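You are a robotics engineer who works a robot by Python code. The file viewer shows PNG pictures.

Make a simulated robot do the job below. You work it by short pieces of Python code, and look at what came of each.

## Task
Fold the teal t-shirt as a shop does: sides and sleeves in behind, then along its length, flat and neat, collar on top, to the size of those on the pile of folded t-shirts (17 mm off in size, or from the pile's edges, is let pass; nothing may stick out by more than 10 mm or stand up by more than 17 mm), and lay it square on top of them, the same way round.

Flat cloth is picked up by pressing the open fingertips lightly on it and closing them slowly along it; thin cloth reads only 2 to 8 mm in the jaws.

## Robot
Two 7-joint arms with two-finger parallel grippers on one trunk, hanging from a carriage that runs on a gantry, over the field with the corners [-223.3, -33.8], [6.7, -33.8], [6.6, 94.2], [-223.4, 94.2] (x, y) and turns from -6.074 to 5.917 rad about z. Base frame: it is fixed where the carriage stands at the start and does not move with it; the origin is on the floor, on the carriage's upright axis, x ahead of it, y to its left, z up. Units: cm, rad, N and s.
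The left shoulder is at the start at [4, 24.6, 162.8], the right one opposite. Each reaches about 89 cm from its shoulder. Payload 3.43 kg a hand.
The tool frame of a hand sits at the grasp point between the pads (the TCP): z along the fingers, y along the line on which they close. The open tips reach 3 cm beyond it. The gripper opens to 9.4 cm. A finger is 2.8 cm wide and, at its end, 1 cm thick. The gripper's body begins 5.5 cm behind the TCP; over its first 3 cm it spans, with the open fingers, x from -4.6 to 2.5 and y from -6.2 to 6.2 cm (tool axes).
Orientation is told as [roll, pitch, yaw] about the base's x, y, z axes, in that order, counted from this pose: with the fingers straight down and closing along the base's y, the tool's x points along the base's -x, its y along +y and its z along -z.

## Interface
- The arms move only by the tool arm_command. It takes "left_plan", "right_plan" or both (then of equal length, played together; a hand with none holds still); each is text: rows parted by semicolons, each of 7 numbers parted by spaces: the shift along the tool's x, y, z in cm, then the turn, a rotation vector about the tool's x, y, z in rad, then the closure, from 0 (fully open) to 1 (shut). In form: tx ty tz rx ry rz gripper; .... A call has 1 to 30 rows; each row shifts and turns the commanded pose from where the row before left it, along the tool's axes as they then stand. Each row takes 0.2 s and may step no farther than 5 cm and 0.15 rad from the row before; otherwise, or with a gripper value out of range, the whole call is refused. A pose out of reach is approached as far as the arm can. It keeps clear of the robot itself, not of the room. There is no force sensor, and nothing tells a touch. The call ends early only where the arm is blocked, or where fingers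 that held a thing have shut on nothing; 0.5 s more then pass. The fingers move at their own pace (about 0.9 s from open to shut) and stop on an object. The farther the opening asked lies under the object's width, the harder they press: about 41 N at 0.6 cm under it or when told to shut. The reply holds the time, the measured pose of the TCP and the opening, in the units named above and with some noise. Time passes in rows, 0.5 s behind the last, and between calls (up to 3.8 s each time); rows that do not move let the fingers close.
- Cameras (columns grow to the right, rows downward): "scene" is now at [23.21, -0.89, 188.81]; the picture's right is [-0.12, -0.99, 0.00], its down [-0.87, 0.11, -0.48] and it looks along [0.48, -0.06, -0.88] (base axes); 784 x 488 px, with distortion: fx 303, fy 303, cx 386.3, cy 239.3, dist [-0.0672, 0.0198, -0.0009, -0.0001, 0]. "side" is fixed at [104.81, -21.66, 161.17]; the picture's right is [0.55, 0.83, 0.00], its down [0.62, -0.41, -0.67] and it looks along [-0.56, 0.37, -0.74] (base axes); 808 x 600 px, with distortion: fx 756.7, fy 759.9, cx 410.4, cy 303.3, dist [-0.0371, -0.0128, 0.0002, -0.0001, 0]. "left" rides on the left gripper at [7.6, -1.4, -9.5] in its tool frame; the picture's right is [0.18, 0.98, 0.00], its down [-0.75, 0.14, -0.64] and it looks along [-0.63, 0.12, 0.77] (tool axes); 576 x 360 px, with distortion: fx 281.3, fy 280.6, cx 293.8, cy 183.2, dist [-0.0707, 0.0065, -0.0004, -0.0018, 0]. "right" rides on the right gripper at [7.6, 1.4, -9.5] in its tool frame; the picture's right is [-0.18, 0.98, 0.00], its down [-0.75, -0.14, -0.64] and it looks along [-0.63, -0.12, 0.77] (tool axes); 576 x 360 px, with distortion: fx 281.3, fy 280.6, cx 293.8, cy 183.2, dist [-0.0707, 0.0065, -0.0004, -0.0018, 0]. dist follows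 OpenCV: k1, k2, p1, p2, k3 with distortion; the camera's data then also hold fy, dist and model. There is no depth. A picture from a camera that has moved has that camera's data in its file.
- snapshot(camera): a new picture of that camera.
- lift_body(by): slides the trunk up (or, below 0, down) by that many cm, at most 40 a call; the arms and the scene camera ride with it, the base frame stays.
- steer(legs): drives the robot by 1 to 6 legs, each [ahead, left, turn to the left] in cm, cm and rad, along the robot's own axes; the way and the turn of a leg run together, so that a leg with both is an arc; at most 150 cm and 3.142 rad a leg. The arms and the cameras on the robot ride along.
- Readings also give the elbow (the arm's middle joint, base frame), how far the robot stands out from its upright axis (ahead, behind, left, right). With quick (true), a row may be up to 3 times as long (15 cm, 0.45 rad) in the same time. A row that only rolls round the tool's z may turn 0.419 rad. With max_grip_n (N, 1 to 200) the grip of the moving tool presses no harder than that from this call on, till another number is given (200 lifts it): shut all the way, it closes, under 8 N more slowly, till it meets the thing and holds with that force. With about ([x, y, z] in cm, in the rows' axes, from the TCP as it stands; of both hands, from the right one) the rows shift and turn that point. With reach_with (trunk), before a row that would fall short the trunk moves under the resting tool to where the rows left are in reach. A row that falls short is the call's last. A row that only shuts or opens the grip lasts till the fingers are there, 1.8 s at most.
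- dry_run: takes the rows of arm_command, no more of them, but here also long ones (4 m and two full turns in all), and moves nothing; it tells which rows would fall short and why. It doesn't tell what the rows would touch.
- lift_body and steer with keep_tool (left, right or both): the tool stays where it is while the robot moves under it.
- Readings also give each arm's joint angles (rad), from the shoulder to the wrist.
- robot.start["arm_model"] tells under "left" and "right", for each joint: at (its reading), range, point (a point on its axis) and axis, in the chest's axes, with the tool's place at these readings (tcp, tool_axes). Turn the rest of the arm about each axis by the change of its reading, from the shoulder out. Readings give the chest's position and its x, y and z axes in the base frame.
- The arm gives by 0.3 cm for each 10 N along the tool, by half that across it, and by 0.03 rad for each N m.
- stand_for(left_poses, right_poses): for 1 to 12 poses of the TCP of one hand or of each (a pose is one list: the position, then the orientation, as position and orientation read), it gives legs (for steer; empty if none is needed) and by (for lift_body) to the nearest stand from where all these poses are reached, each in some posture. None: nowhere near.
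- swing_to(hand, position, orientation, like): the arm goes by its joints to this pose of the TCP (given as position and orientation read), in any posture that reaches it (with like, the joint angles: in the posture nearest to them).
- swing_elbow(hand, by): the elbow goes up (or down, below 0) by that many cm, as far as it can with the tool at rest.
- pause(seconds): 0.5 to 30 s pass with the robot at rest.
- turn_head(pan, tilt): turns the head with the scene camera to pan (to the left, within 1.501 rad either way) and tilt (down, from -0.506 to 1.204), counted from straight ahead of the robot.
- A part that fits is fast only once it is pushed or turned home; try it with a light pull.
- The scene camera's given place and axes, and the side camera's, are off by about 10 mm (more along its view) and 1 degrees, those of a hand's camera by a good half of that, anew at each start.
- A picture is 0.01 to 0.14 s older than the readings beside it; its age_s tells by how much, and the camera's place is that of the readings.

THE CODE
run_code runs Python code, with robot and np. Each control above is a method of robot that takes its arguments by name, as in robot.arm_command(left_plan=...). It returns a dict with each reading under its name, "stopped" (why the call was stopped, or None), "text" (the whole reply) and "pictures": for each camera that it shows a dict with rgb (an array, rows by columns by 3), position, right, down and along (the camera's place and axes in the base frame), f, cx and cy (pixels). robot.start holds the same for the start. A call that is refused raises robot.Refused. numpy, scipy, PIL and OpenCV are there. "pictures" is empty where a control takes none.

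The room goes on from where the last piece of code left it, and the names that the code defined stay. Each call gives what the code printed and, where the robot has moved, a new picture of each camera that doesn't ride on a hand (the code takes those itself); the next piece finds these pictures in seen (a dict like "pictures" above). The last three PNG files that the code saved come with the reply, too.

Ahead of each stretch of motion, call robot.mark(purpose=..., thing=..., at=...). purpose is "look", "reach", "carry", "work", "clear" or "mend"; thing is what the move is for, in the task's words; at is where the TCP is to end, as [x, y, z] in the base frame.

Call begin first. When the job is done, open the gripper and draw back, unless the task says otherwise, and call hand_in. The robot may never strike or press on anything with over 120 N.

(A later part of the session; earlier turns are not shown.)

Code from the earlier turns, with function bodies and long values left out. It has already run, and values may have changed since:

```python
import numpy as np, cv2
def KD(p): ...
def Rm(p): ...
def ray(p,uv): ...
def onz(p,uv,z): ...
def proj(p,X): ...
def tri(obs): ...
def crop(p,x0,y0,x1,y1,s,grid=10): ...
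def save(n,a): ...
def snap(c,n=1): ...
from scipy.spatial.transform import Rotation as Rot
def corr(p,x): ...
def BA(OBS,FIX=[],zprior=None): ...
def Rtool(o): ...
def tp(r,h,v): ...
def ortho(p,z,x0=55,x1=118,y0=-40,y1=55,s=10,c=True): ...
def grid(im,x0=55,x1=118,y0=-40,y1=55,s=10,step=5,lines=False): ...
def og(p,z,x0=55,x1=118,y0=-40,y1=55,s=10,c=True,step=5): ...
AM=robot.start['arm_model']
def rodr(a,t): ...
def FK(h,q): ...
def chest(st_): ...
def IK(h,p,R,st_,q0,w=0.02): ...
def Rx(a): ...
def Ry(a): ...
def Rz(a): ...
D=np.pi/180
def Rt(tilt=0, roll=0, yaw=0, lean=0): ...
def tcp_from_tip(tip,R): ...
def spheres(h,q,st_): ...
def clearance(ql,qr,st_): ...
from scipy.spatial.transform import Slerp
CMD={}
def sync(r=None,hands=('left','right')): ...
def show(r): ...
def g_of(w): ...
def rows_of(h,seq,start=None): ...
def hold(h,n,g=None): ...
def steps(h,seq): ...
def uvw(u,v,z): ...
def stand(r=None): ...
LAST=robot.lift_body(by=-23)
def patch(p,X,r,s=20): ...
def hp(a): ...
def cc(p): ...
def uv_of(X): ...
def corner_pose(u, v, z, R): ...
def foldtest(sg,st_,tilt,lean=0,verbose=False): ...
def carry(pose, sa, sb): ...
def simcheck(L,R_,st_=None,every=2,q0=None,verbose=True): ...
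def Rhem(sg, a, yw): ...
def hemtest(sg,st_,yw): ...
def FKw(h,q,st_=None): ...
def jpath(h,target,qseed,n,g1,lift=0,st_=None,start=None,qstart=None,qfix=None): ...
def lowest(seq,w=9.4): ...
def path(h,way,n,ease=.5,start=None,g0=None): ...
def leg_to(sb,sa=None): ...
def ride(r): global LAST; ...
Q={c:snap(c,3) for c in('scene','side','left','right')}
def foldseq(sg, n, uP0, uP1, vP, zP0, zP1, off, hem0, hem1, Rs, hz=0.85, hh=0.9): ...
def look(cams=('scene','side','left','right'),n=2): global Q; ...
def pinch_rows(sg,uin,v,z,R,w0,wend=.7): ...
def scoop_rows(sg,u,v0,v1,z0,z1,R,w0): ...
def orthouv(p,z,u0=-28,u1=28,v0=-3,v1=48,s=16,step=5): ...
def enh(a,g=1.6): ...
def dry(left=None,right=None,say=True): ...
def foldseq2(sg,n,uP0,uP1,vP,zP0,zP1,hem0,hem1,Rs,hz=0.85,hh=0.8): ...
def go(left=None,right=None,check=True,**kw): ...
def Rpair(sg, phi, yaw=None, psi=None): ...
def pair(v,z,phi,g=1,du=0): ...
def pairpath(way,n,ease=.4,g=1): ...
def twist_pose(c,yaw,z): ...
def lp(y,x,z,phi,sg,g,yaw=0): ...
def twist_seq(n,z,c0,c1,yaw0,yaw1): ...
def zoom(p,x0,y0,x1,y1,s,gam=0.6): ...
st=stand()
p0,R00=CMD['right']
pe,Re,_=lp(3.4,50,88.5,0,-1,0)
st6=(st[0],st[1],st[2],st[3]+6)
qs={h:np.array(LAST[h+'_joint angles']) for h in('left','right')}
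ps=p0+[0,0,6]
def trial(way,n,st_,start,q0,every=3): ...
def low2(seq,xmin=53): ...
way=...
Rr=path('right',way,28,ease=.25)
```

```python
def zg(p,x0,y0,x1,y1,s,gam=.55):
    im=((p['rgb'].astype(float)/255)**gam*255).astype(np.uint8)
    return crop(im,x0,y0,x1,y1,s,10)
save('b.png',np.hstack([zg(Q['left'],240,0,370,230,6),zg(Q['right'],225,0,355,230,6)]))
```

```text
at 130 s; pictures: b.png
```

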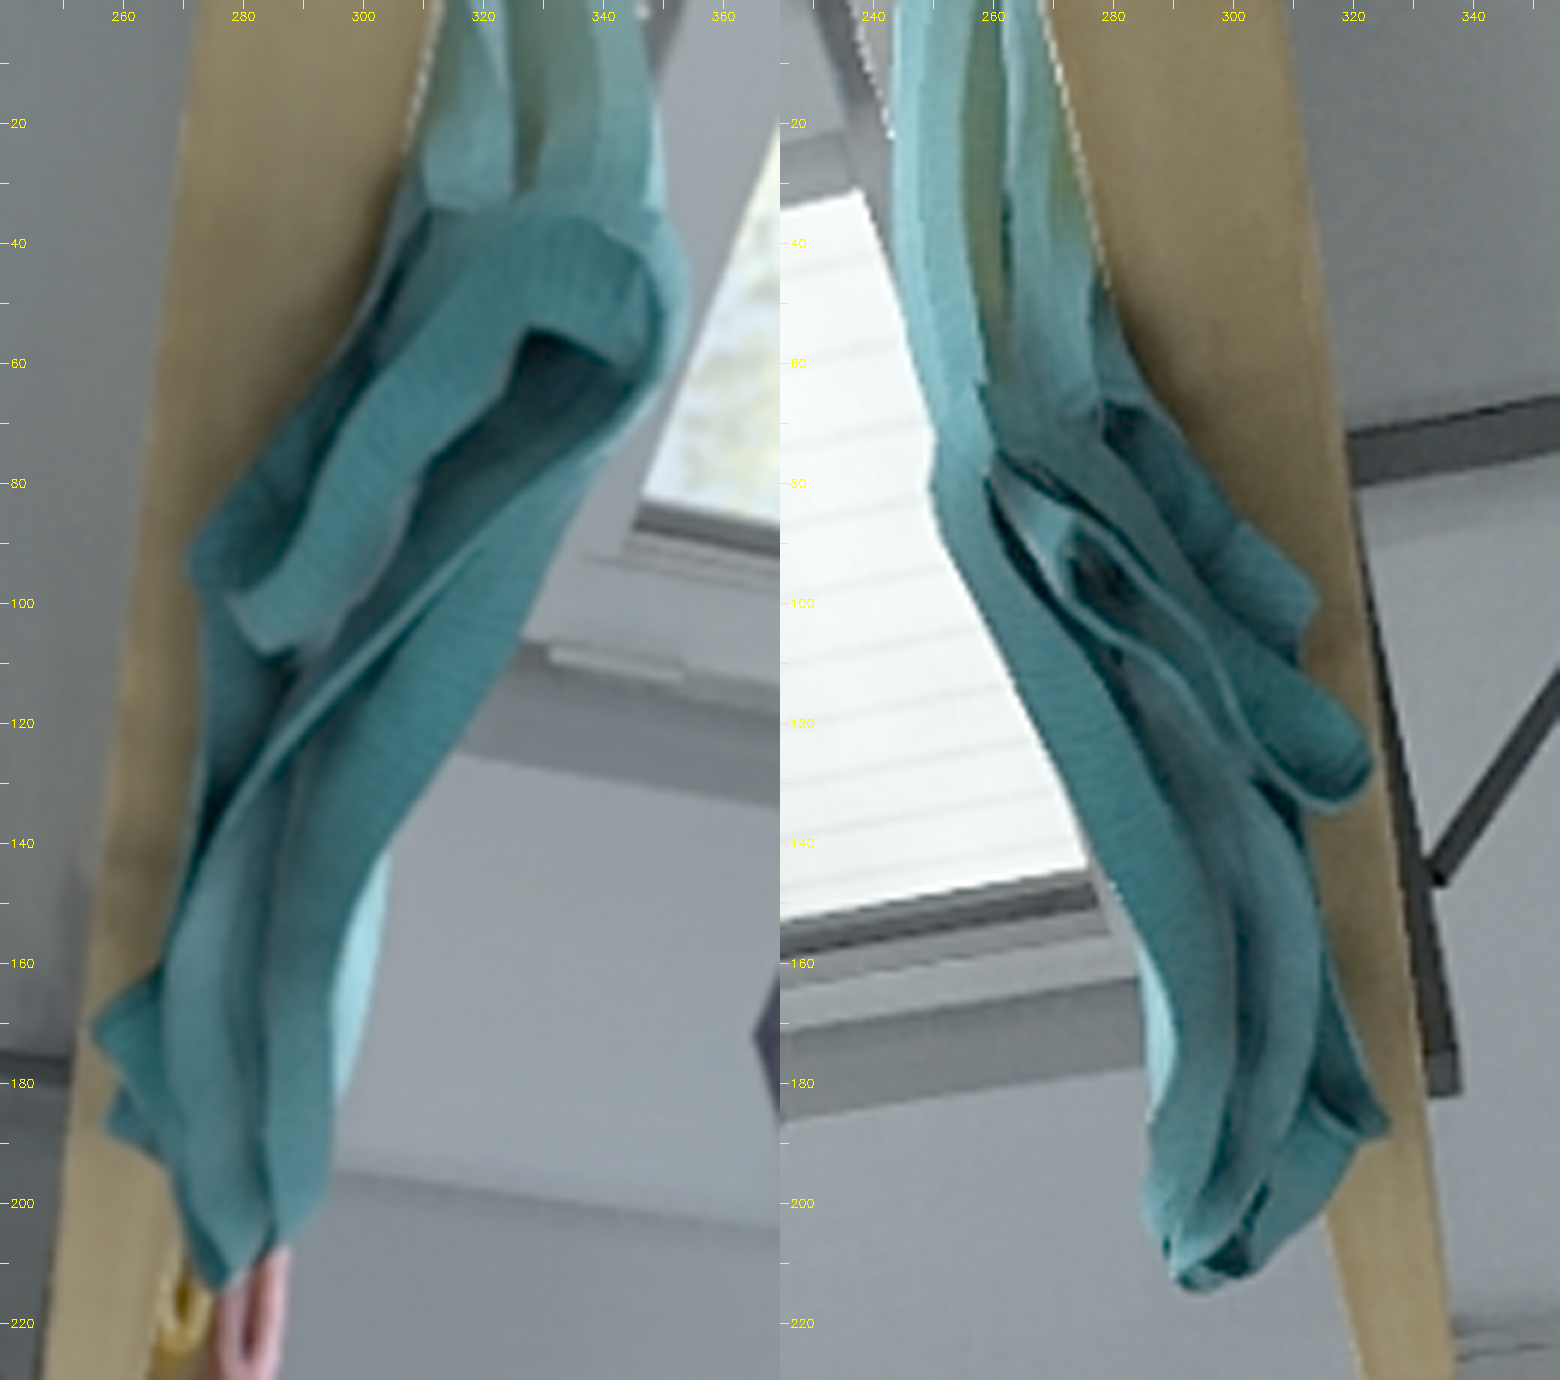

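```python
cl,cr=cc(Q['left']),cc(Q['right'])
for name,a,b in [('left collar tip',(271,95),(326,187)),('right collar tip?',(257,187),(314,100)),('right flap hem end',(255,171),(322,128)),('right hem corner',(277,214),(259,80)),('left hem corner',(345,45),(292,212)),('left flap end',(283,106),(318,188))]:
    print(name,tri([(cl,a),(cr,b)]))
# points on the rays at given x
def onx(c,uv,x):
    p1=onz(c,[uv],80)[0]; o=np.array(c['position']); d=p1-o; return (o+d*(x-o[0])/d[0]).round(2)
print('left shoulder corner',[onx(cl,(312,34),x) for x in(57,58,59)])
print('right shoulder corner',[onx(cr,(278,67),x) for x in(56,57,58)])
```

```text
left collar tip (array([55.60798829, 15.0667849 , 86.88004776]), [array([0.7, 0.1]), array([ 0.5, -0.1])])
right collar tip? (array([55.47853838,  4.62458622, 86.76468397]), [array([0.5, 0.1]), array([ 0.7, -0.1])])
right flap hem end (array([55.36835286,  7.14595876, 86.45873412]), [array([1. , 0.1]), array([ 1.2, -0.2])])
right hem corner (array([54.46727358,  1.71893503, 89.3995794 ]), [array([3.1, 1. ]), array([ 5.5, -1.6])])
left hem corner (array([55.83241041, 19.14319534, 90.77930034]), [array([4. , 1.4]), array([ 2.1, -0.7])])
left flap end (array([55.29933648, 14.5932443 , 87.70000196]), [array([-0.2, -0.1]), array([-0.2,  0. ])])
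left shoulder corner [array([57.  , 18.86, 88.69]), array([58.  , 18.41, 88.8 ]), array([59.  , 17.95, 88.9 ])]
right shoulder corner [array([56.  ,  2.09, 88.66]), array([57.  ,  2.68, 88.78]), array([58.  ,  3.27, 88.9 ])]
at 130 s; pictures: none, as the robot has not moved
```

```python
YL,YR=16.0,4.3
gl=g_of(8.7)
L=path('left',[lp(YL+.5,53,88.6,0,1,gl),lp(YL,57.95,88.6,0,1,gl)],7,ease=.6)
Rr=path('right',[lp(YR-.5,53,88.6,0,-1,gl),lp(YR,57.95,88.6,0,-1,gl)],7,ease=.6)
print(steps('left',L),steps('right',Rr)); simcheck(L,Rr,every=6)
robot.mark(purpose='reach',thing='collar end of the folded teal t-shirt',at=[float(v) for v in L[-1][0]])
go(L,Rr)
look(n=2)
```

```text
(np.float64(1.81), 0.0) (np.float64(1.81), 0.0)
0 [-0.48  0.08 -0.47  2.04  0.16  0.02 -1.71] 0.0 [-0.48  0.2  -0.53  2.08  0.36  0.03 -1.65] 0.0 cl 8.8 elb [-4. 36. 92.] [ -2. -20.  92.]
6 [-0.28  0.02 -0.44  1.89  0.14 -0.05 -1.68] 0.0 [-0.28  0.14 -0.49  1.94  0.31 -0.05 -1.6 ] 0.0 cl 7.1 elb [ 3. 34. 90.] [  5. -18.  90.]
min clearance 7.1
t 132.0 stopped None base [6.26, 9.95, 0.046] chest [6.27, 10.19, 123.02]
  left [55.02, 16.81, 88.55] [1.571, -0.003, -1.812] w 8.74 q [-0.274, 0.023, -0.443, 1.888, 0.147, -0.045, -1.672] elb [2.7, 34.1, 89.6]
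  right [55.01, 3.51, 88.63] [-1.572, -0.004, 1.817] w 8.68 q [-0.281, 0.148, -0.49, 1.941, 0.311, -0.047, -1.588] elb [4.9, -18.0, 89.9]
  err left [-0.02  0.08 -0.05] 0.004
  err right [-0.03 -0.06  0.03] 0.005
at 132 s; pictures: scene, side, a.png
```

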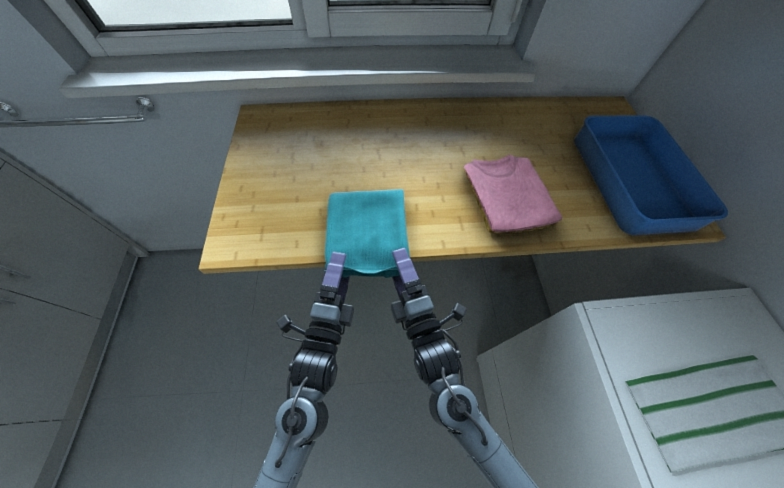

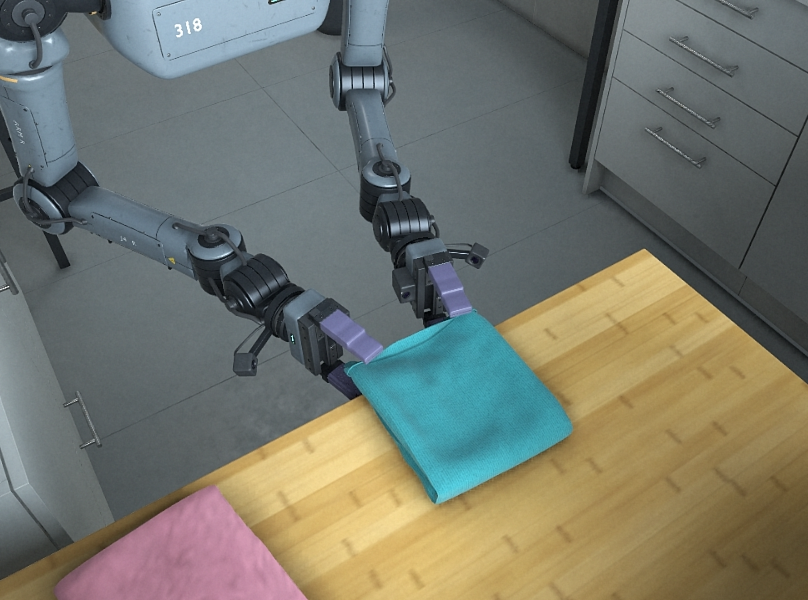

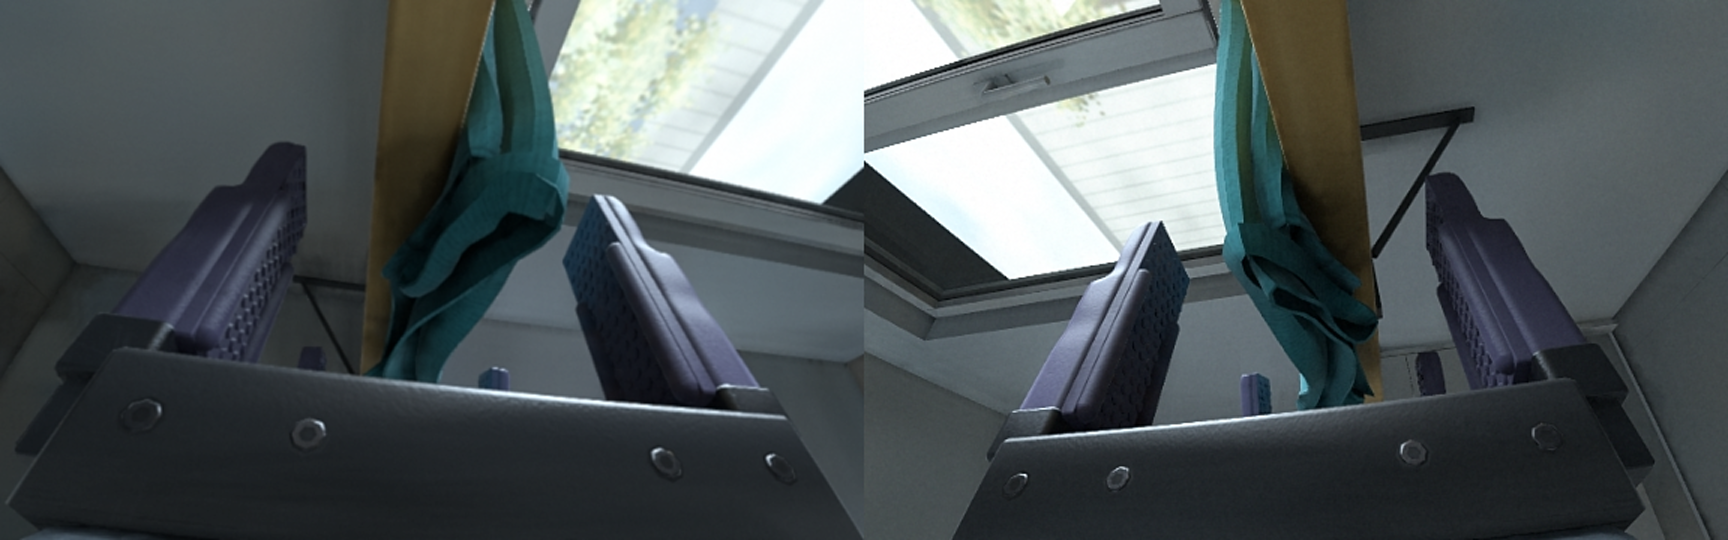

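```python
ws=[7.2,5.8,4.8,4.2,3.7,3.2,2.8,2.6,2.6]; zs=[88.6,88.6,88.6,88.7,88.9,89.1,89.35,89.55,89.6]; xs=[58.0,58.05,58.08,58.08,57.98,57.85,57.7,57.6,57.58]
L=[lp(YL,x,z,0,1,g_of(w)) for w,z,x in zip(ws,zs,xs)]; Rr=[lp(YR,x,z,0,-1,g_of(w)) for w,z,x in zip(ws,zs,xs)]
robot.mark(purpose='reach',thing='collar end of the folded teal t-shirt',at=[float(v) for v in L[-1][0]])
go(L,Rr)
look(n=3)
save('b.png',np.hstack([zg(Q['left'],200,50,400,270,4),zg(Q['right'],190,50,390,270,4)]))
```

```text
t 139.9 stopped None base [6.26, 9.95, 0.046] chest [6.28, 10.19, 123.04]
  left [54.61, 16.74, 89.5] [1.569, -0.003, -1.812] w 2.44 q [-0.286, 0.023, -0.45, 1.923, 0.154, -0.07, -1.681] elb [2.3, 34.1, 89.7]
  right [54.62, 3.53, 89.6] [-1.571, -0.004, 1.817] w 2.6 q [-0.298, 0.136, -0.482, 1.976, 0.298, -0.068, -1.609] elb [4.3, -17.7, 90.0]
  err left [-0.06  0.01 -0.1 ] 0.005
  err right [-0.05 -0.04  0.  ] 0.004
at 140 s; pictures: scene, side, a.png, b.png
```

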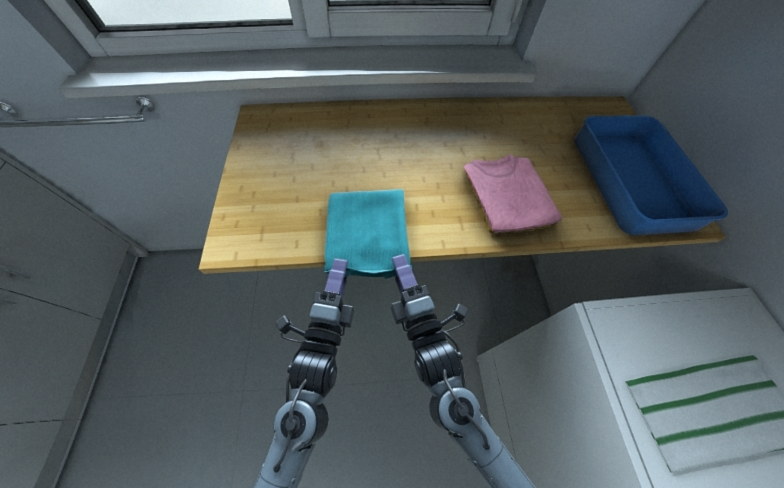

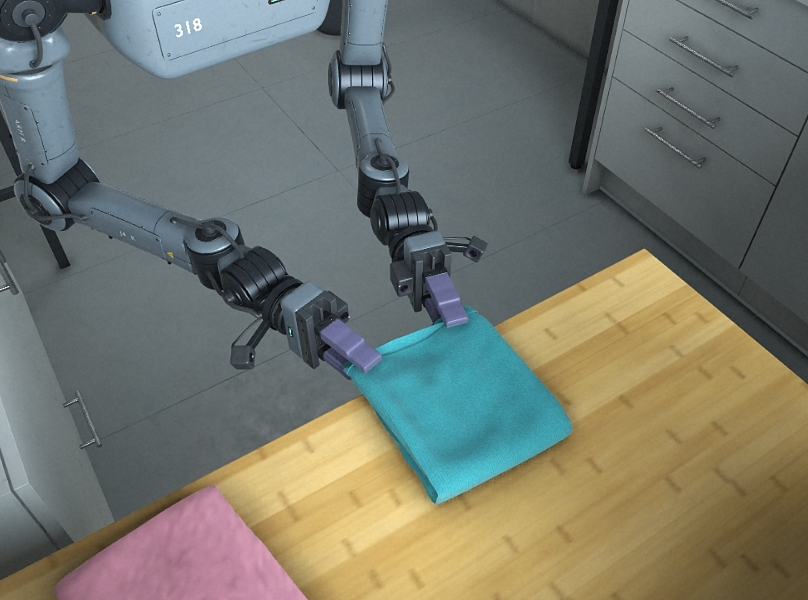

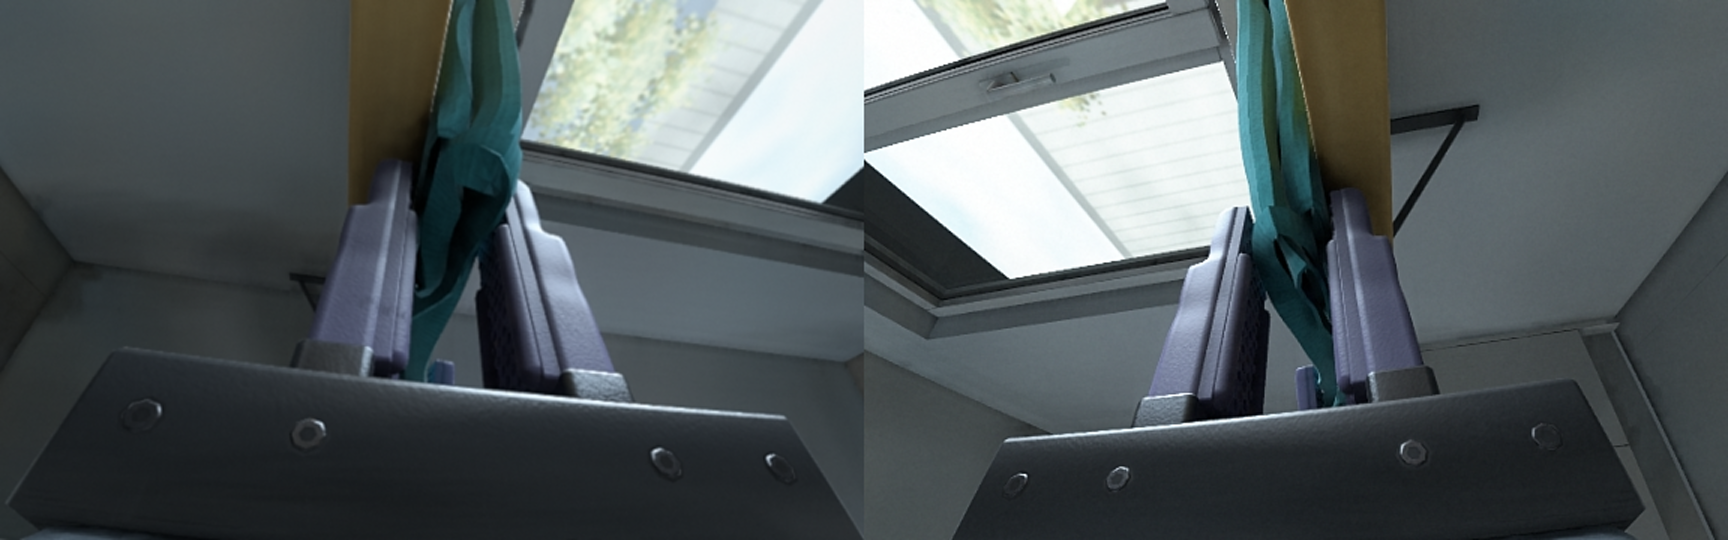

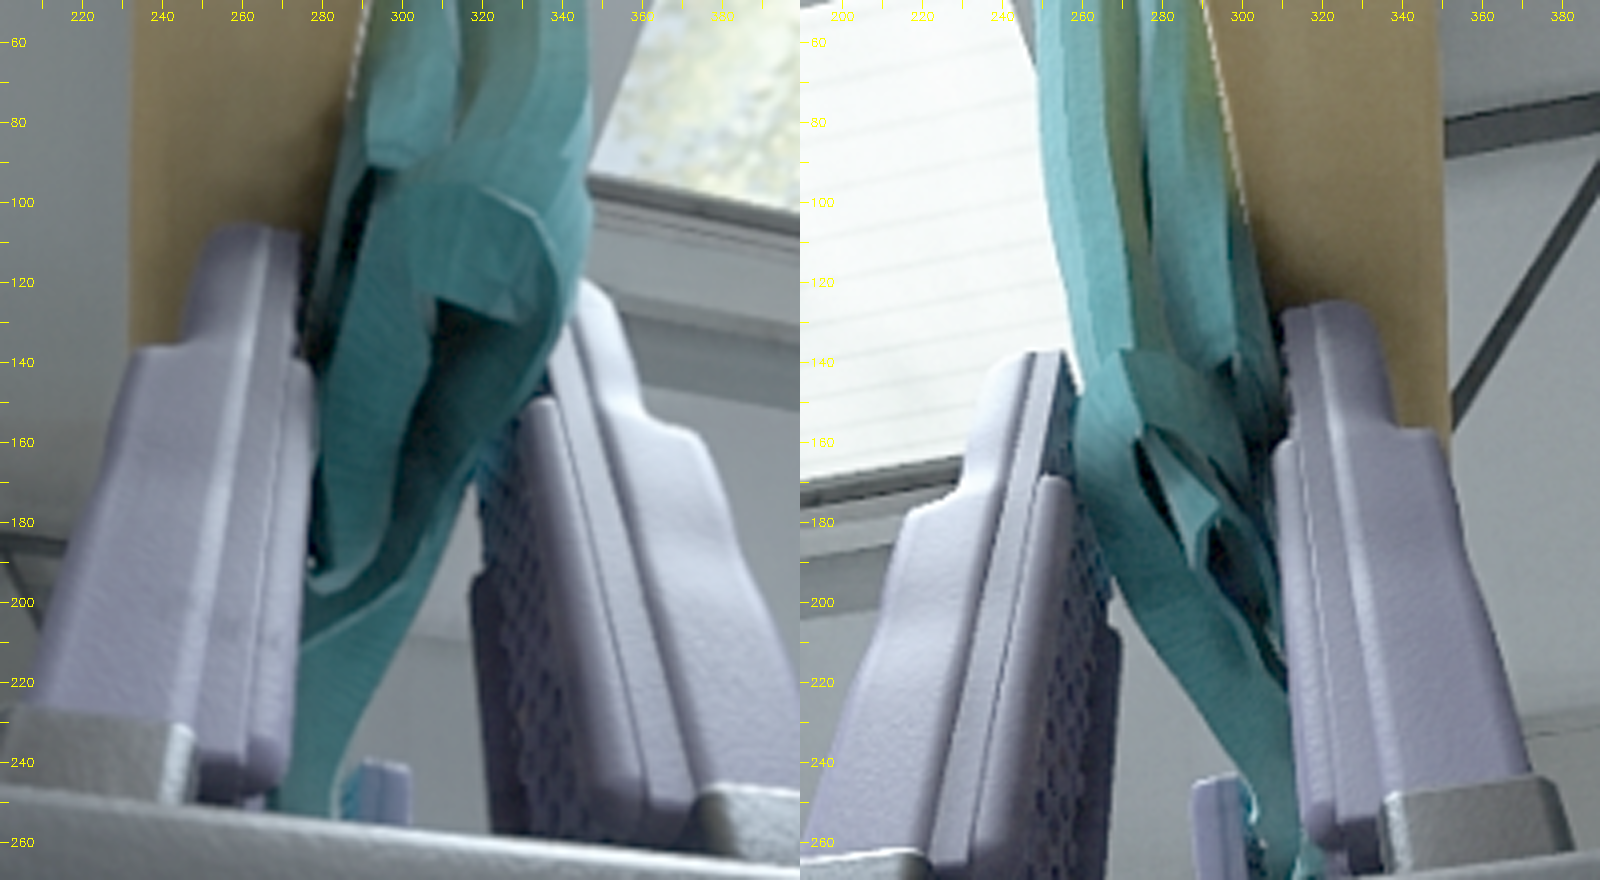

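```python
ws=[1.9,1.2,0,0]; zs=[89.5,89.35,89.3,89.3]
L=[lp(YL,57.58,z,0,1,g_of(w)) for w,z in zip(ws,zs)]; Rr=[lp(YR,57.58,z,0,-1,g_of(w)) for w,z in zip(ws,zs)]
go(L,Rr)
look(n=3)
save('b.png',np.hstack([zg(Q['left'],200,50,400,270,4),zg(Q['right'],190,50,390,270,4)]))
save('c.png',og(Q['scene'],90.0,48,82,-5,26,25,step=2))
```

```text
t 145.9 stopped None base [6.26, 9.95, 0.046] chest [6.29, 10.19, 123.01]
  left [54.63, 16.78, 89.26] [1.569, 0.002, -1.812] w 0.7 q [-0.29, 0.016, -0.442, 1.918, 0.143, -0.065, -1.691] elb [2.2, 33.8, 89.7]
  right [54.63, 3.55, 89.28] [-1.571, -0.004, 1.817] w 0.81 q [-0.298, 0.136, -0.482, 1.967, 0.298, -0.063, -1.607] elb [4.3, -17.7, 89.9]
  err left [-0.04  0.05 -0.04] 0.004
  err right [-0.04 -0.02 -0.02] 0.004
at 146 s; pictures: scene, side, a.png, b.png, c.png
```

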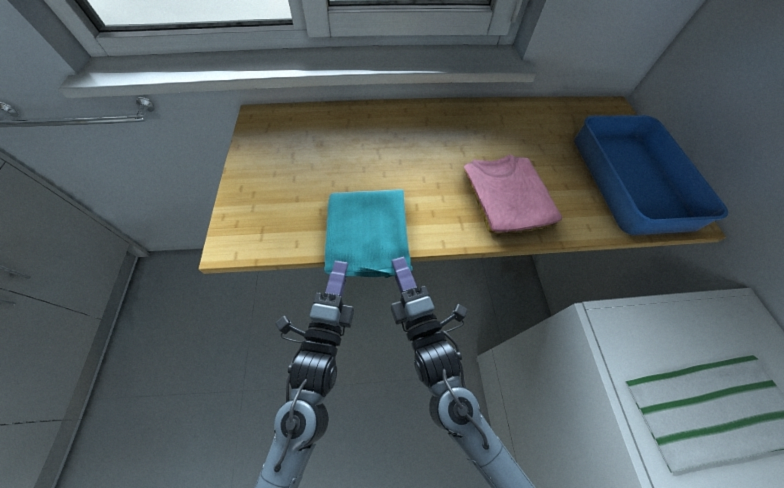

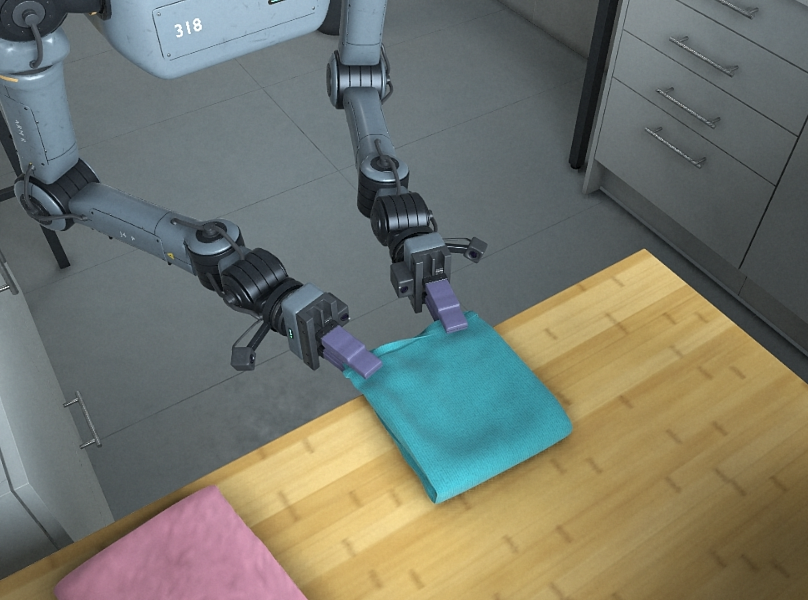

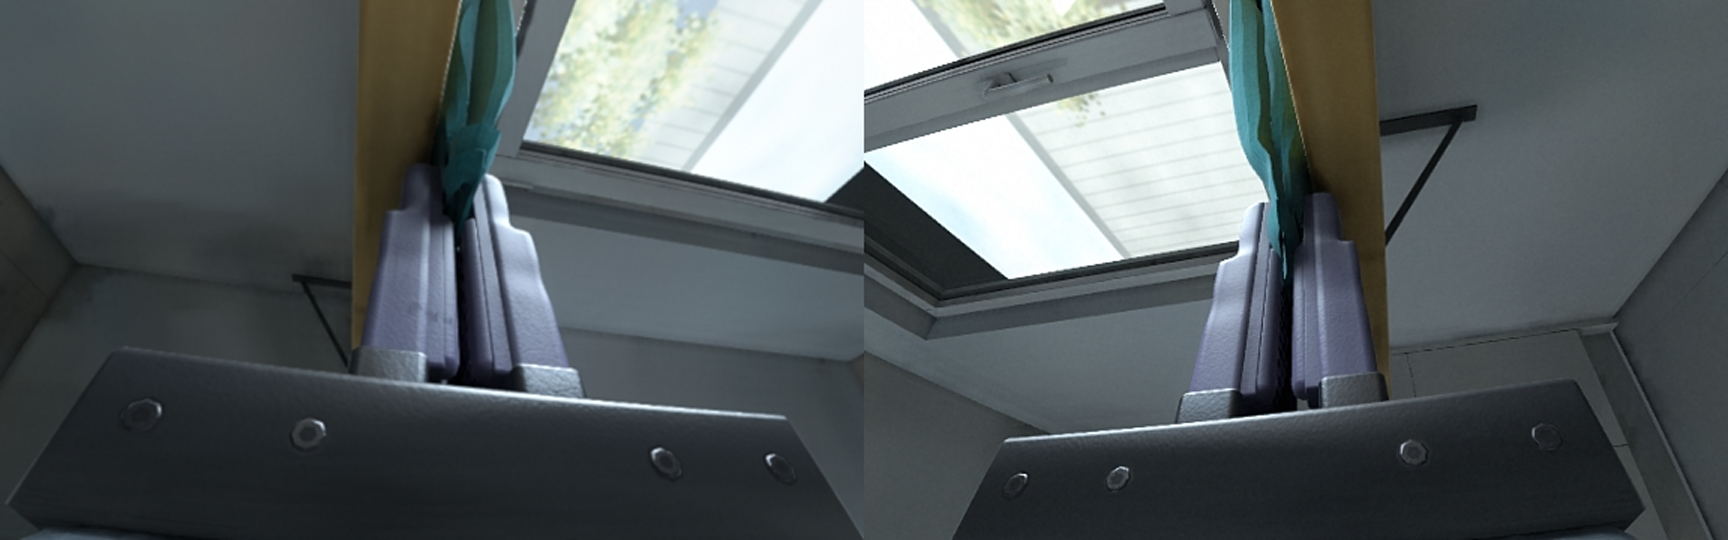

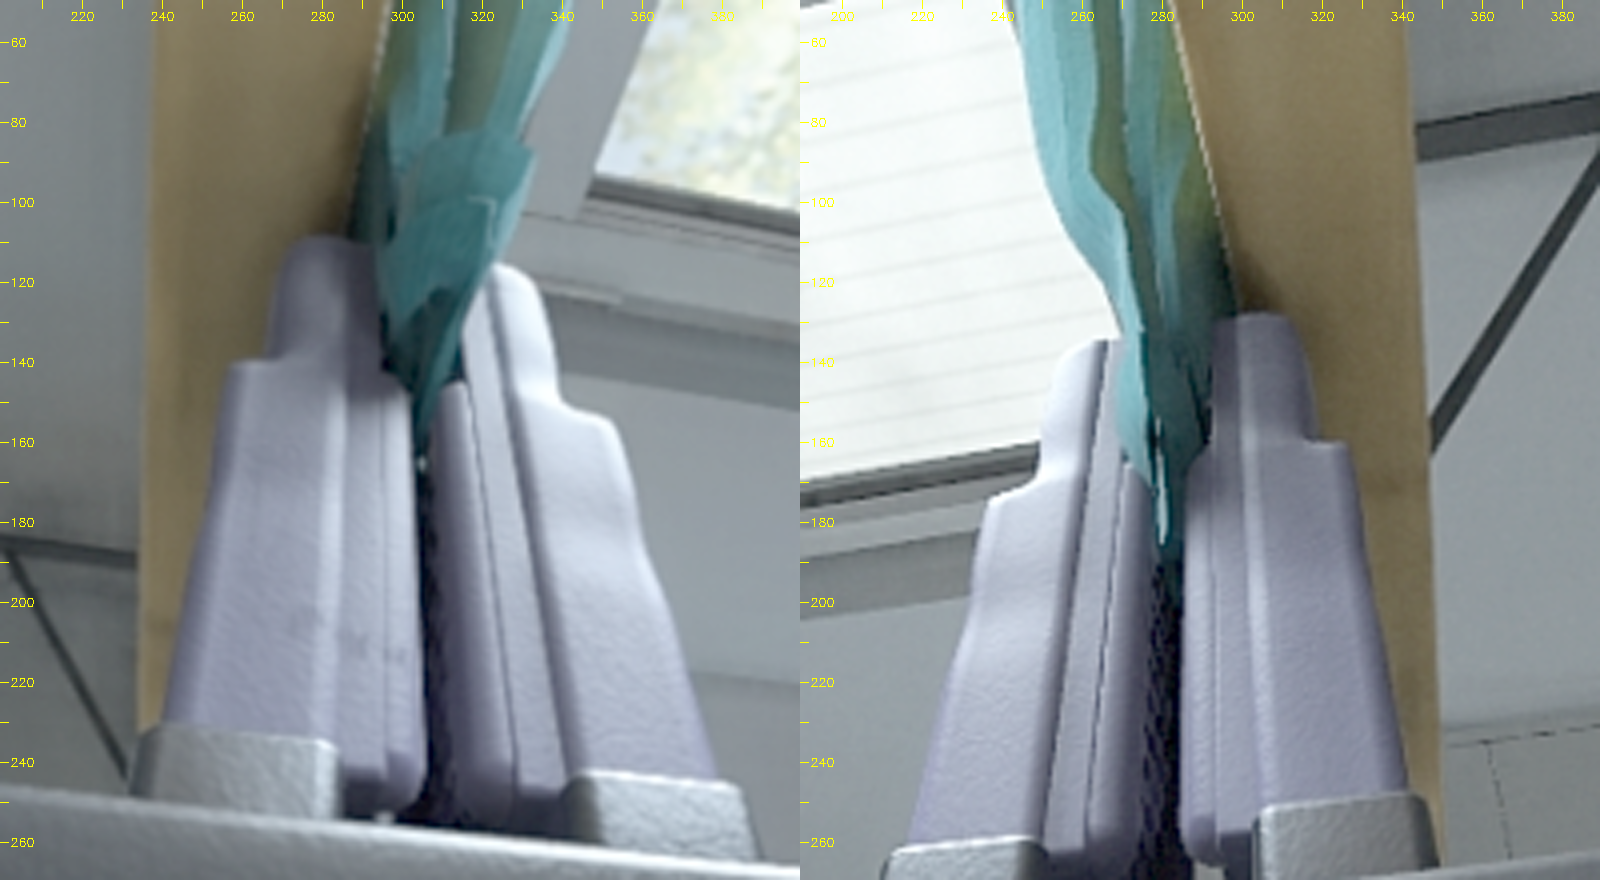

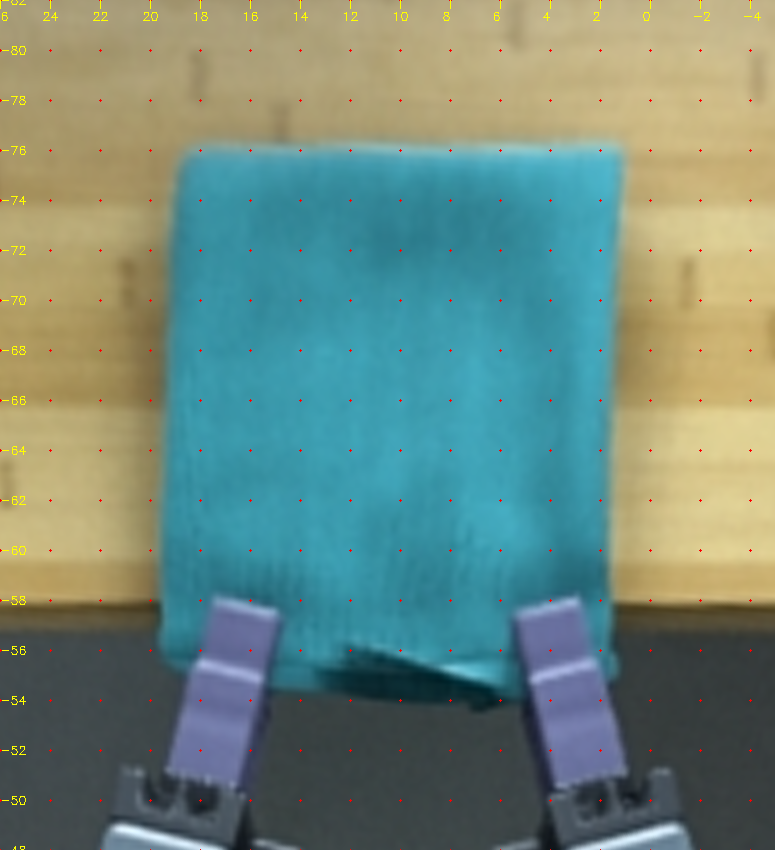

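```python
PA=7.3*D; TC=-33.6; HW=(YL-YR)/2
def stw(s,t,z): return np.array([np.cos(PA)*s-np.sin(PA)*t,np.sin(PA)*s+np.cos(PA)*t,z])
def st_of(p): p=np.array(p); return np.array([np.cos(PA)*p[0]+np.sin(PA)*p[1],-np.sin(PA)*p[0]+np.cos(PA)*p[1],p[2]])
def pp(s,z,phi,sg,g,tc=None,ds=0):
    R=Rpair(sg,phi*D,yaw=PA); return (tcp_from_tip(stw(s+sg*ds,(TC if tc is None else tc)+sg*HW,z),R),R,g)
qn={h:np.array(LAST[h+'_joint angles']) for h in('left','right')}
key=[(58,112.5,35),(60,109.5,40),(65,106,50),(70,101.5,62),(74,98,72),(77,94.8,80),(81,95.2,75)]
for stn in [(6.4,-25,5*D,129),(6.4,-25,5*D,134),(6.4,-25,5*D,139),(6.4,-28,7*D,134)]:
    print(np.round(stn,2)); q=dict(qn)
    for k in key:
        e={};pt={}
        for h,sg in(('left',1),('right',-1)):
            w=pp(*k,sg,1); q[h],e[h],pt[h]=IK(h,w[0],w[1],stn,q[h])
        print('  ',k,q['left'].round(2),round(e['left'],1),q['right'].round(2),round(e['right'],1),'cl',round(clearance(q['left'],q['right'],stn),1),pt['left'][3].round(),pt['right'][3].round())
print(AM['right']['range'])
```

```text
[ 6.40e+00 -2.50e+01  9.00e-02  1.29e+02]
   (58, 112.5, 35) [ 0.59  0.22 -0.84  2.14  0.35 -1.58 -1.05] 0.0 [ 0.23 -0.19 -0.21  2.28  0.28 -1.57 -1.84] 0.0 cl 7.1 [ 28.   7. 102.] [ 22. -41.  97.]
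   (60, 109.5, 40) [ 0.5   0.1  -0.72  2.04  0.32 -1.55 -1.17] 0.0 [ 0.26 -0.22 -0.17  2.16  0.28 -1.58 -1.86] 0.0 cl 7.1 [ 26.   3. 100.] [ 23. -40.  98.]
   (65, 106, 50) [ 0.5  -0.12 -0.48  1.79  0.24 -1.57 -1.34] 0.0 [ 0.42 -0.24 -0.1   1.89  0.29 -1.64 -1.86] 0.0 cl 7.1 [ 27.  -4. 101.] [ 28. -40. 100.]
   (70, 101.5, 62) [ 0.63 -0.26 -0.27  1.44  0.19 -1.57 -1.42] 0.0 [ 0.61 -0.24 -0.02  1.52  0.28 -1.66 -1.84] 0.0 cl 7.1 [ 31.  -8. 105.] [ 33. -39. 104.]
   (74, 98, 72) [ 0.83 -0.32 -0.09  1.04  0.14 -1.53 -1.45] 0.0 [ 0.82 -0.24  0.07  1.12  0.26 -1.62 -1.82] 0.0 cl 7.1 [ 35.  -9. 110.] [ 38. -39. 109.]
   (77, 94.8, 80) [ 1.15 -0.3   0.09  0.42  0.06 -1.35 -1.4 ] 0.0 [ 1.08 -0.21  0.18  0.6   0.19 -1.48 -1.75] 0.0 cl 7.1 [ 40.  -7. 119.] [ 43. -40. 116.]
   (81, 95.2, 75) [ 1.28 -0.27  0.1   0.18 -0.   -1.13 -1.36] 1.3 [ 1.29 -0.14  0.21  0.18 -0.   -1.19 -1.6 ] 0.4 cl 7.5 [ 41.  -6. 123.] [ 45. -42. 123.]
[ 6.40e+00 -2.50e+01  9.00e-02  1.34e+02]
   (58, 112.5, 35) [ 0.59  0.23 -1.04  2.07  1.01 -1.45 -1.53] 0.0 [ 0.09 -0.32 -0.12  2.25  0.16 -1.42 -1.91] 0.0 cl 7.1 [ 28.   7. 107.] [ 18. -38. 102.]
   (60, 109.5, 40) [ 0.43  0.06 -0.81  1.97  0.85 -1.41 -1.65] 0.0 [ 0.14 -0.32 -0.09  2.13  0.17 -1.44 -1.9 ] 0.0 cl 7.1 [ 24.   1. 104.] [ 19. -38. 103.]
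   (65, 106, 50) [ 0.43 -0.17 -0.51  1.72  0.67 -1.43 -1.76] 0.0 [ 0.33 -0.29 -0.04  1.86  0.2  -1.51 -1.86] 0.0 cl 7.1 [ 25.  -6. 105.] [ 25. -38. 104.]
   (70, 101.5, 62) [ 0.58 -0.32 -0.26  1.36  0.55 -1.44 -1.79] 0.0 [ 0.55 -0.27  0.03  1.48  0.21 -1.55 -1.83] 0.0 cl 7.1 [ 29. -10. 109.] [ 31. -39. 108.]
   (74, 98, 72) [ 0.82 -0.37 -0.04  0.93  0.42 -1.4  -1.74] 0.0 [ 0.77 -0.24  0.11  1.06  0.2  -1.51 -1.8 ] 0.0 cl 7.1 [ 34. -10. 115.] [ 37. -39. 113.]
   (77, 94.8, 80) [ 1.21 -0.28  0.1   0.18 -0.   -1.16 -1.35] 0.5 [ 1.1  -0.18  0.21  0.41  0.1  -1.32 -1.7 ] 0.0 cl 7.2 [ 41.  -6. 125.] [ 43. -41. 122.]
   (81, 95.2, 75) [ 1.21 -0.27  0.09  0.18 -0.   -1.05 -1.37] 2.3 [ 1.22 -0.14  0.21  0.18 -0.   -1.11 -1.62] 1.4 cl 7.8 [ 41.  -6. 125.] [ 45. -42. 125.]
[ 6.40e+00 -2.50e+01  9.00e-02  1.39e+02]
   (58, 112.5, 35) [ 0.13 -0.25 -0.64  2.02  1.   -1.08 -2.21] 0.0 [ 0.02 -0.24  0.    2.18 -0.46 -1.26 -1.35] 0.0 cl 7.1 [ 16. -10. 107.] [ 16. -41. 106.]
   (60, 109.5, 40) [ 0.15 -0.3  -0.53  1.91  0.9  -1.12 -2.16] 0.0 [ 0.08 -0.24  0.02  2.06 -0.45 -1.29 -1.35] 0.0 cl 7.1 [ 17. -11. 108.] [ 18. -41. 106.]
   (65, 106, 50) [ 0.31 -0.37 -0.35  1.65  0.81 -1.22 -2.12] 0.0 [ 0.28 -0.24  0.07  1.79 -0.42 -1.38 -1.35] 0.0 cl 7.1 [ 22. -12. 110.] [ 24. -40. 108.]
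   (70, 101.5, 62) [ 0.53 -0.37 -0.18  1.28  0.55 -1.31 -1.88] 0.0 [ 0.51 -0.21  0.1   1.4  -0.36 -1.42 -1.35] 0.0 cl 7.1 [ 28. -11. 114.] [ 31. -41. 111.]
   (74, 98, 72) [ 0.8  -0.37  0.02  0.82  0.37 -1.27 -1.73] 0.0 [ 0.75 -0.17  0.12  0.95 -0.29 -1.38 -1.37] 0.0 cl 7.1 [ 34. -10. 119.] [ 37. -42. 117.]
   (77, 94.8, 80) [ 1.13 -0.27  0.09  0.18 -0.   -1.07 -1.37] 1.8 [ 1.14 -0.14  0.21  0.18 -0.   -1.13 -1.62] 0.8 cl 7.6 [ 40.  -6. 128.] [ 44. -42. 128.]
   (81, 95.2, 75) [ 1.14 -0.26  0.08  0.18 -0.   -0.97 -1.39] 3.6 [ 1.15 -0.14  0.22  0.18 -0.   -1.03 -1.64] 2.7 cl 8.2 [ 40.  -6. 128.] [ 44. -42. 128.]
[ 6.40e+00 -2.80e+01  1.20e-01  1.34e+02]
   (58, 112.5, 35) [ 0.44  0.17 -0.85  2.1   0.76 -1.41 -1.54] 0.0 [ 0.11 -0.15 -0.25  2.24  0.23 -1.4  -1.74] 0.0 cl 7.1 [ 23.   2. 104.] [ 19. -45. 101.]
   (60, 109.5, 40) [ 0.35  0.02 -0.67  2.    0.65 -1.39 -1.63] 0.0 [ 0.15 -0.2  -0.19  2.13  0.21 -1.42 -1.77] 0.0 cl 7.1 [ 21.  -3. 103.] [ 20. -44. 102.]
   (65, 106, 50) [ 0.4  -0.19 -0.43  1.74  0.52 -1.44 -1.72] 0.0 [ 0.33 -0.24 -0.1   1.86  0.21 -1.5  -1.77] 0.0 cl 7.1 [ 24.  -9. 105.] [ 26. -42. 104.]
   (70, 101.5, 62) [ 0.58 -0.31 -0.22  1.37  0.43 -1.46 -1.75] 0.0 [ 0.54 -0.25 -0.01  1.49  0.2  -1.54 -1.76] 0.0 cl 7.1 [ 29. -12. 109.] [ 32. -41. 107.]
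   (74, 98, 72) [ 0.82 -0.35 -0.02  0.92  0.33 -1.41 -1.71] 0.0 [ 0.76 -0.24  0.09  1.07  0.19 -1.51 -1.74] 0.0 cl 7.1 [ 34. -12. 115.] [ 37. -41. 112.]
   (77, 94.8, 80) [ 1.21 -0.27  0.12  0.18 -0.   -1.16 -1.4 ] 0.8 [ 1.08 -0.19  0.2   0.45  0.11 -1.33 -1.66] 0.0 cl 7.3 [ 40.  -8. 125.] [ 43. -42. 121.]
   (81, 95.2, 75) [ 1.21 -0.26  0.11  0.18 -0.   -1.05 -1.42] 2.7 [ 1.22 -0.14  0.2   0.18 -0.   -1.1  -1.58] 1.2 cl 7.9 [ 40.  -8. 125.] [ 45. -44. 125.]
[[-1.15192, 2.96706], [-0.40143, 2.56563], [-2.56563, 2.56563], [0.03491, 2.51327], [-1.46608, 1.46608], [-2.00713, 2.00713], [-3.00197, 3.00197]]
at 146 s; pictures: none, as the robot has not moved
```

```python
stB=(6.4,-25.0,st[2],131.0)
stA=(st[0],st[1],st[2],131.0)
HANG=(57.6,113.0,38)
tgt={h:pp(*HANG,sg,1) for h,sg in(('left',1),('right',-1))}
tA={h:carry(tgt[h],stA,stB) for h in tgt}
print({h:tA[h][0].round(2) for h in tA})
stt={h:(CMD[h][0]+[0,0,8],CMD[h][1]) for h in CMD}
def mk(stt):
    out={}
    for h in stt:
        (p,R),(p2,R2)=stt[h],tA[h]
        tip=p+3*R[:,2]; tip2=p2+3*R2[:,2]; n=14; t=np.arange(1,n+1)/n; t=t-.7*np.sin(2*np.pi*t)/(2*np.pi)
        Rs=Slerp([0,1],Rot.from_matrix(np.array([R,R2])))(t).as_matrix()
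        out[h]=[(tip+(tip2-tip)*a-3*Ri[:,2],Ri,1.0) for a,Ri in zip(t,Rs)]
    return out
S=mk(stt)
qh=simcheck(S['left'],S['right'],st_=stA,every=3)
print([round(np.linalg.norm(a[0]+3*a[1][:,2]-b[0]-3*b[1][:,2]),2) for a,b in zip(S['left'],S['right'])])
q=dict(qh)
for k in [(60,109.5,42),(65,106,52),(70,101.5,62),(74,98,72),(77,94.8,78),(81,95.2,66)]:
    e={};pt={}
    for h,sg in(('left',1),('right',-1)):
        w=pp(*k,sg,1); q[h],e[h],pt[h]=IK(h,w[0],w[1],stB,q[h])
    print('  ',k,q['left'].round(2),round(e['left'],1),q['right'].round(2),round(e['right'],1),'cl',round(clearance(q['left'],q['right'],stB),1),pt['left'][3].round(),pt['right'][3].round())
```

```text
{'left': array([ 58.22,  15.41, 114.79]), 'right': array([ 59.89,   2.37, 114.79])}
0 [-0.29  0.01 -0.44  1.94  0.14 -0.1  -1.69] 0.0 [-0.3   0.14 -0.48  1.99  0.3  -0.1  -1.61] 0.0 cl 7.1 elb [ 2. 34. 98.] [  4. -18.  98.]
3 [-0.28 -0.04 -0.45  2.03  0.18 -0.31 -1.73] 0.0 [-0.27  0.14 -0.46  2.09  0.27 -0.33 -1.61] 0.0 cl 7.1 elb [ 3. 32. 98.] [  5. -18.  98.]
6 [-0.18 -0.2  -0.5   2.17  0.41 -0.75 -1.94] 0.0 [-0.12  0.11 -0.4   2.24  0.18 -0.84 -1.54] 0.0 cl 7.1 elb [ 6. 27. 98.] [ 10. -17.  97.]
9 [ 0.16 -0.37 -0.61  2.14  1.27 -1.06 -2.61] 0.0 [ 0.06 -0.21 -0.16  2.27 -0.16 -1.34 -1.53] 0.0 cl 7.1 elb [ 17.  21. 101.] [16. -6. 98.]
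12 [ 0.29 -0.37 -0.59  2.08  1.44 -1.13 -2.68] 2.7 [ 0.19 -0.32 -0.1   2.24 -0.17 -1.56 -1.59] 0.0 cl 6.8 elb [ 21.  22. 102.] [ 20.  -3. 100.]
13 [ 0.3  -0.37 -0.58  2.07  1.44 -1.14 -2.67] 3.2 [ 0.21 -0.32 -0.09  2.23 -0.16 -1.59 -1.59] 0.0 cl 6.7 elb [ 21.  22. 102.] [ 21.  -3. 100.]
min clearance 6.7
[np.float64(11.7), np.float64(11.7), np.float64(11.69), np.float64(11.69), np.float64(11.68), np.float64(11.68), np.float64(11.68), np.float64(11.68), np.float64(11.68), np.float64(11.69), np.float64(11.69), np.float64(11.7), np.float64(11.7), np.float64(11.7)]
   (60, 109.5, 42) [ 0.36 -0.37 -0.52  1.94  1.44 -1.21 -2.65] 2.0 [ 0.24 -0.32 -0.06  2.11 -0.15 -1.56 -1.6 ] 0.0 cl 6.4 [ 23. -13. 103.] [ 22. -38. 101.]
   (65, 106, 52) [ 0.63 -0.13 -0.63  1.65  1.44 -1.6  -2.31] 0.0 [ 0.42 -0.3  -0.01  1.83 -0.12 -1.61 -1.58] 0.0 cl 6.2 [ 31.  -5. 106.] [ 27. -39. 103.]
   (70, 101.5, 62) [ 0.69 -0.35 -0.26  1.32  1.13 -1.48 -2.3 ] 0.0 [ 0.6  -0.28  0.05  1.47 -0.09 -1.59 -1.57] 0.0 cl 6.7 [ 32. -11. 108.] [ 32. -39. 106.]
   (74, 98, 72) [ 0.86 -0.37 -0.04  0.96  0.77 -1.45 -2.04] 0.0 [ 0.82 -0.25  0.1   1.04 -0.06 -1.55 -1.56] 0.0 cl 7.1 [ 36. -11. 113.] [ 37. -40. 111.]
   (77, 94.8, 78) [ 1.07 -0.33  0.15  0.53  0.45 -1.31 -1.79] 0.0 [ 1.09 -0.21  0.16  0.5  -0.04 -1.37 -1.56] 0.0 cl 7.1 [ 39. -10. 118.] [ 42. -42. 118.]
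   (81, 95.2, 66) [ 1.04 -0.34  0.18  0.56  0.38 -1.11 -1.79] 0.0 [ 1.07 -0.2   0.16  0.5  -0.06 -1.16 -1.59] 0.0 cl 7.1 [ 39. -10. 117.] [ 42. -42. 118.]
at 146 s; pictures: none, as the robot has not moved
```

```python
LAY=[(59.5,110.5,None),(62,108,None),(65,105.7,48),(67.5,103.7,55),(70,101.5,62),(72,99.8,67),(74,98,72),(77,94.8,78),(81,95.2,66)]
def tryit(yB,hB,zc,phi,verbose=False):
    global tA
    stB=(6.4,yB,hB*D,zc); stA=(st[0],st[1],st[2],zc)
    tA={h:carry(pp(57.6,113.0,phi,sg,1),stA,stB) for h,sg in(('left',1),('right',-1))}
    stt={h:(CMD[h][0]+[0,0,zc-123],CMD[h][1]) for h in CMD}
    S=mk(stt); q=dict(qn); Qs=[];E=[];EL=[]
    for a,b in zip(S['left'],S['right']):
        for h,w in(('left',a),('right',b)): q[h],e,pt=IK(h,w[0],w[1],stA,q[h]); E.append(e)
        Qs.append([q['left'],q['right']])
    qh=dict(q)
    for i,k in enumerate(LAY):
        k=(k[0],k[1],k[2] or phi+(48-phi)*(i+1)/3)
        for h,sg in(('left',1),('right',-1)):
            w=pp(*k,sg,1); q[h],e,pt=IK(h,w[0],w[1],stB,q[h]); E.append(e)
        EL.append(pt[3][2]); Qs.append([q['left'],q['right']])
    Qs=np.array(Qs)
    print((yB,hB,zc,phi),'maxerr',round(max(E),1),'q2min',Qs[:,:,1].min(0).round(2),'q5max',np.abs(Qs[:,:,4]).max(0).round(2),'hang',qh['left'].round(2),qh['right'].round(2),'elbz',round(min(EL),1))
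for a in [(-25,2.6,131,25),(-25,2.6,131,15),(-28,2.6,131,25),(-30,2.6,131,25),(-30,2.6,131,35),(-28,5,131,25),(-30,5,131,30),(-32,5,131,30),(-30,2.6,133,30)]: tryit(*a)
```

```text
(-25, 2.6, 131, 25) maxerr 0.0 q2min [-0.37 -0.32] q5max [1.43 0.56] hang [ 0.14 -0.37 -0.63  2.16  1.15 -0.97 -2.53] [ 0.1  -0.2  -0.06  2.28 -0.53 -1.25 -1.25] elbz 99.6
(-25, 2.6, 131, 15) maxerr 0.0 q2min [-0.37 -0.32] q5max [1.4  0.58] hang [-0.08 -0.37 -0.57  2.2   0.67 -0.76 -2.28] [ 0.05  0.15 -0.29  2.29 -0.15 -0.96 -1.23] elbz 97.9
(-28, 2.6, 131, 25) maxerr 0.0 q2min [-0.37 -0.29] q5max [1.44 0.3 ] hang [ 0.11 -0.37 -0.55  2.22  1.09 -1.02 -2.55] [ 0.11 -0.11 -0.3   2.25 -0.01 -1.24 -1.52] elbz 98.8
(-30, 2.6, 131, 25) maxerr 0.3 q2min [-0.36 -0.32] q5max [1.44 0.3 ] hang [ 0.14 -0.28 -0.54  2.24  1.08 -1.09 -2.48] [ 0.14 -0.07 -0.44  2.23  0.26 -1.23 -1.66] elbz 98.9
(-30, 2.6, 131, 35) maxerr 2.1 q2min [-0.37 -0.32] q5max [1.44 0.37] hang [ 0.27 -0.37 -0.47  2.16  1.44 -1.18 -2.82] [ 0.28 -0.07 -0.46  2.19  0.37 -1.48 -1.67] elbz 99.8
(-28, 5, 131, 25) maxerr 0.0 q2min [-0.37 -0.27] q5max [1.37 0.3 ] hang [ 0.12 -0.36 -0.58  2.18  1.05 -1.03 -2.5 ] [ 0.09 -0.08 -0.28  2.29 -0.   -1.25 -1.52] elbz 98.6
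(-30, 5, 131, 30) maxerr 0.2 q2min [-0.37 -0.29] q5max [1.44 0.36] hang [ 0.29 -0.32 -0.56  2.16  1.44 -1.17 -2.76] [ 0.2  -0.03 -0.44  2.24  0.36 -1.37 -1.67] elbz 99.0
(-32, 5, 131, 30) maxerr 0.0 q2min [-0.33 -0.33] q5max [1.29 0.62] hang [ 0.44  0.14 -0.79  2.2   1.29 -1.39 -2.13] [ 0.28  0.02 -0.58  2.21  0.62 -1.36 -1.78] elbz 99.5
(-30, 2.6, 133, 30) maxerr 0.7 q2min [-0.35 -0.31] q5max [1.32 0.3 ] hang [ 0.22 -0.2  -0.58  2.2   1.29 -1.18 -2.53] [ 0.15 -0.08 -0.42  2.2   0.25 -1.3  -1.65] elbz 100.9
at 146 s; pictures: none, as the robot has not moved
```

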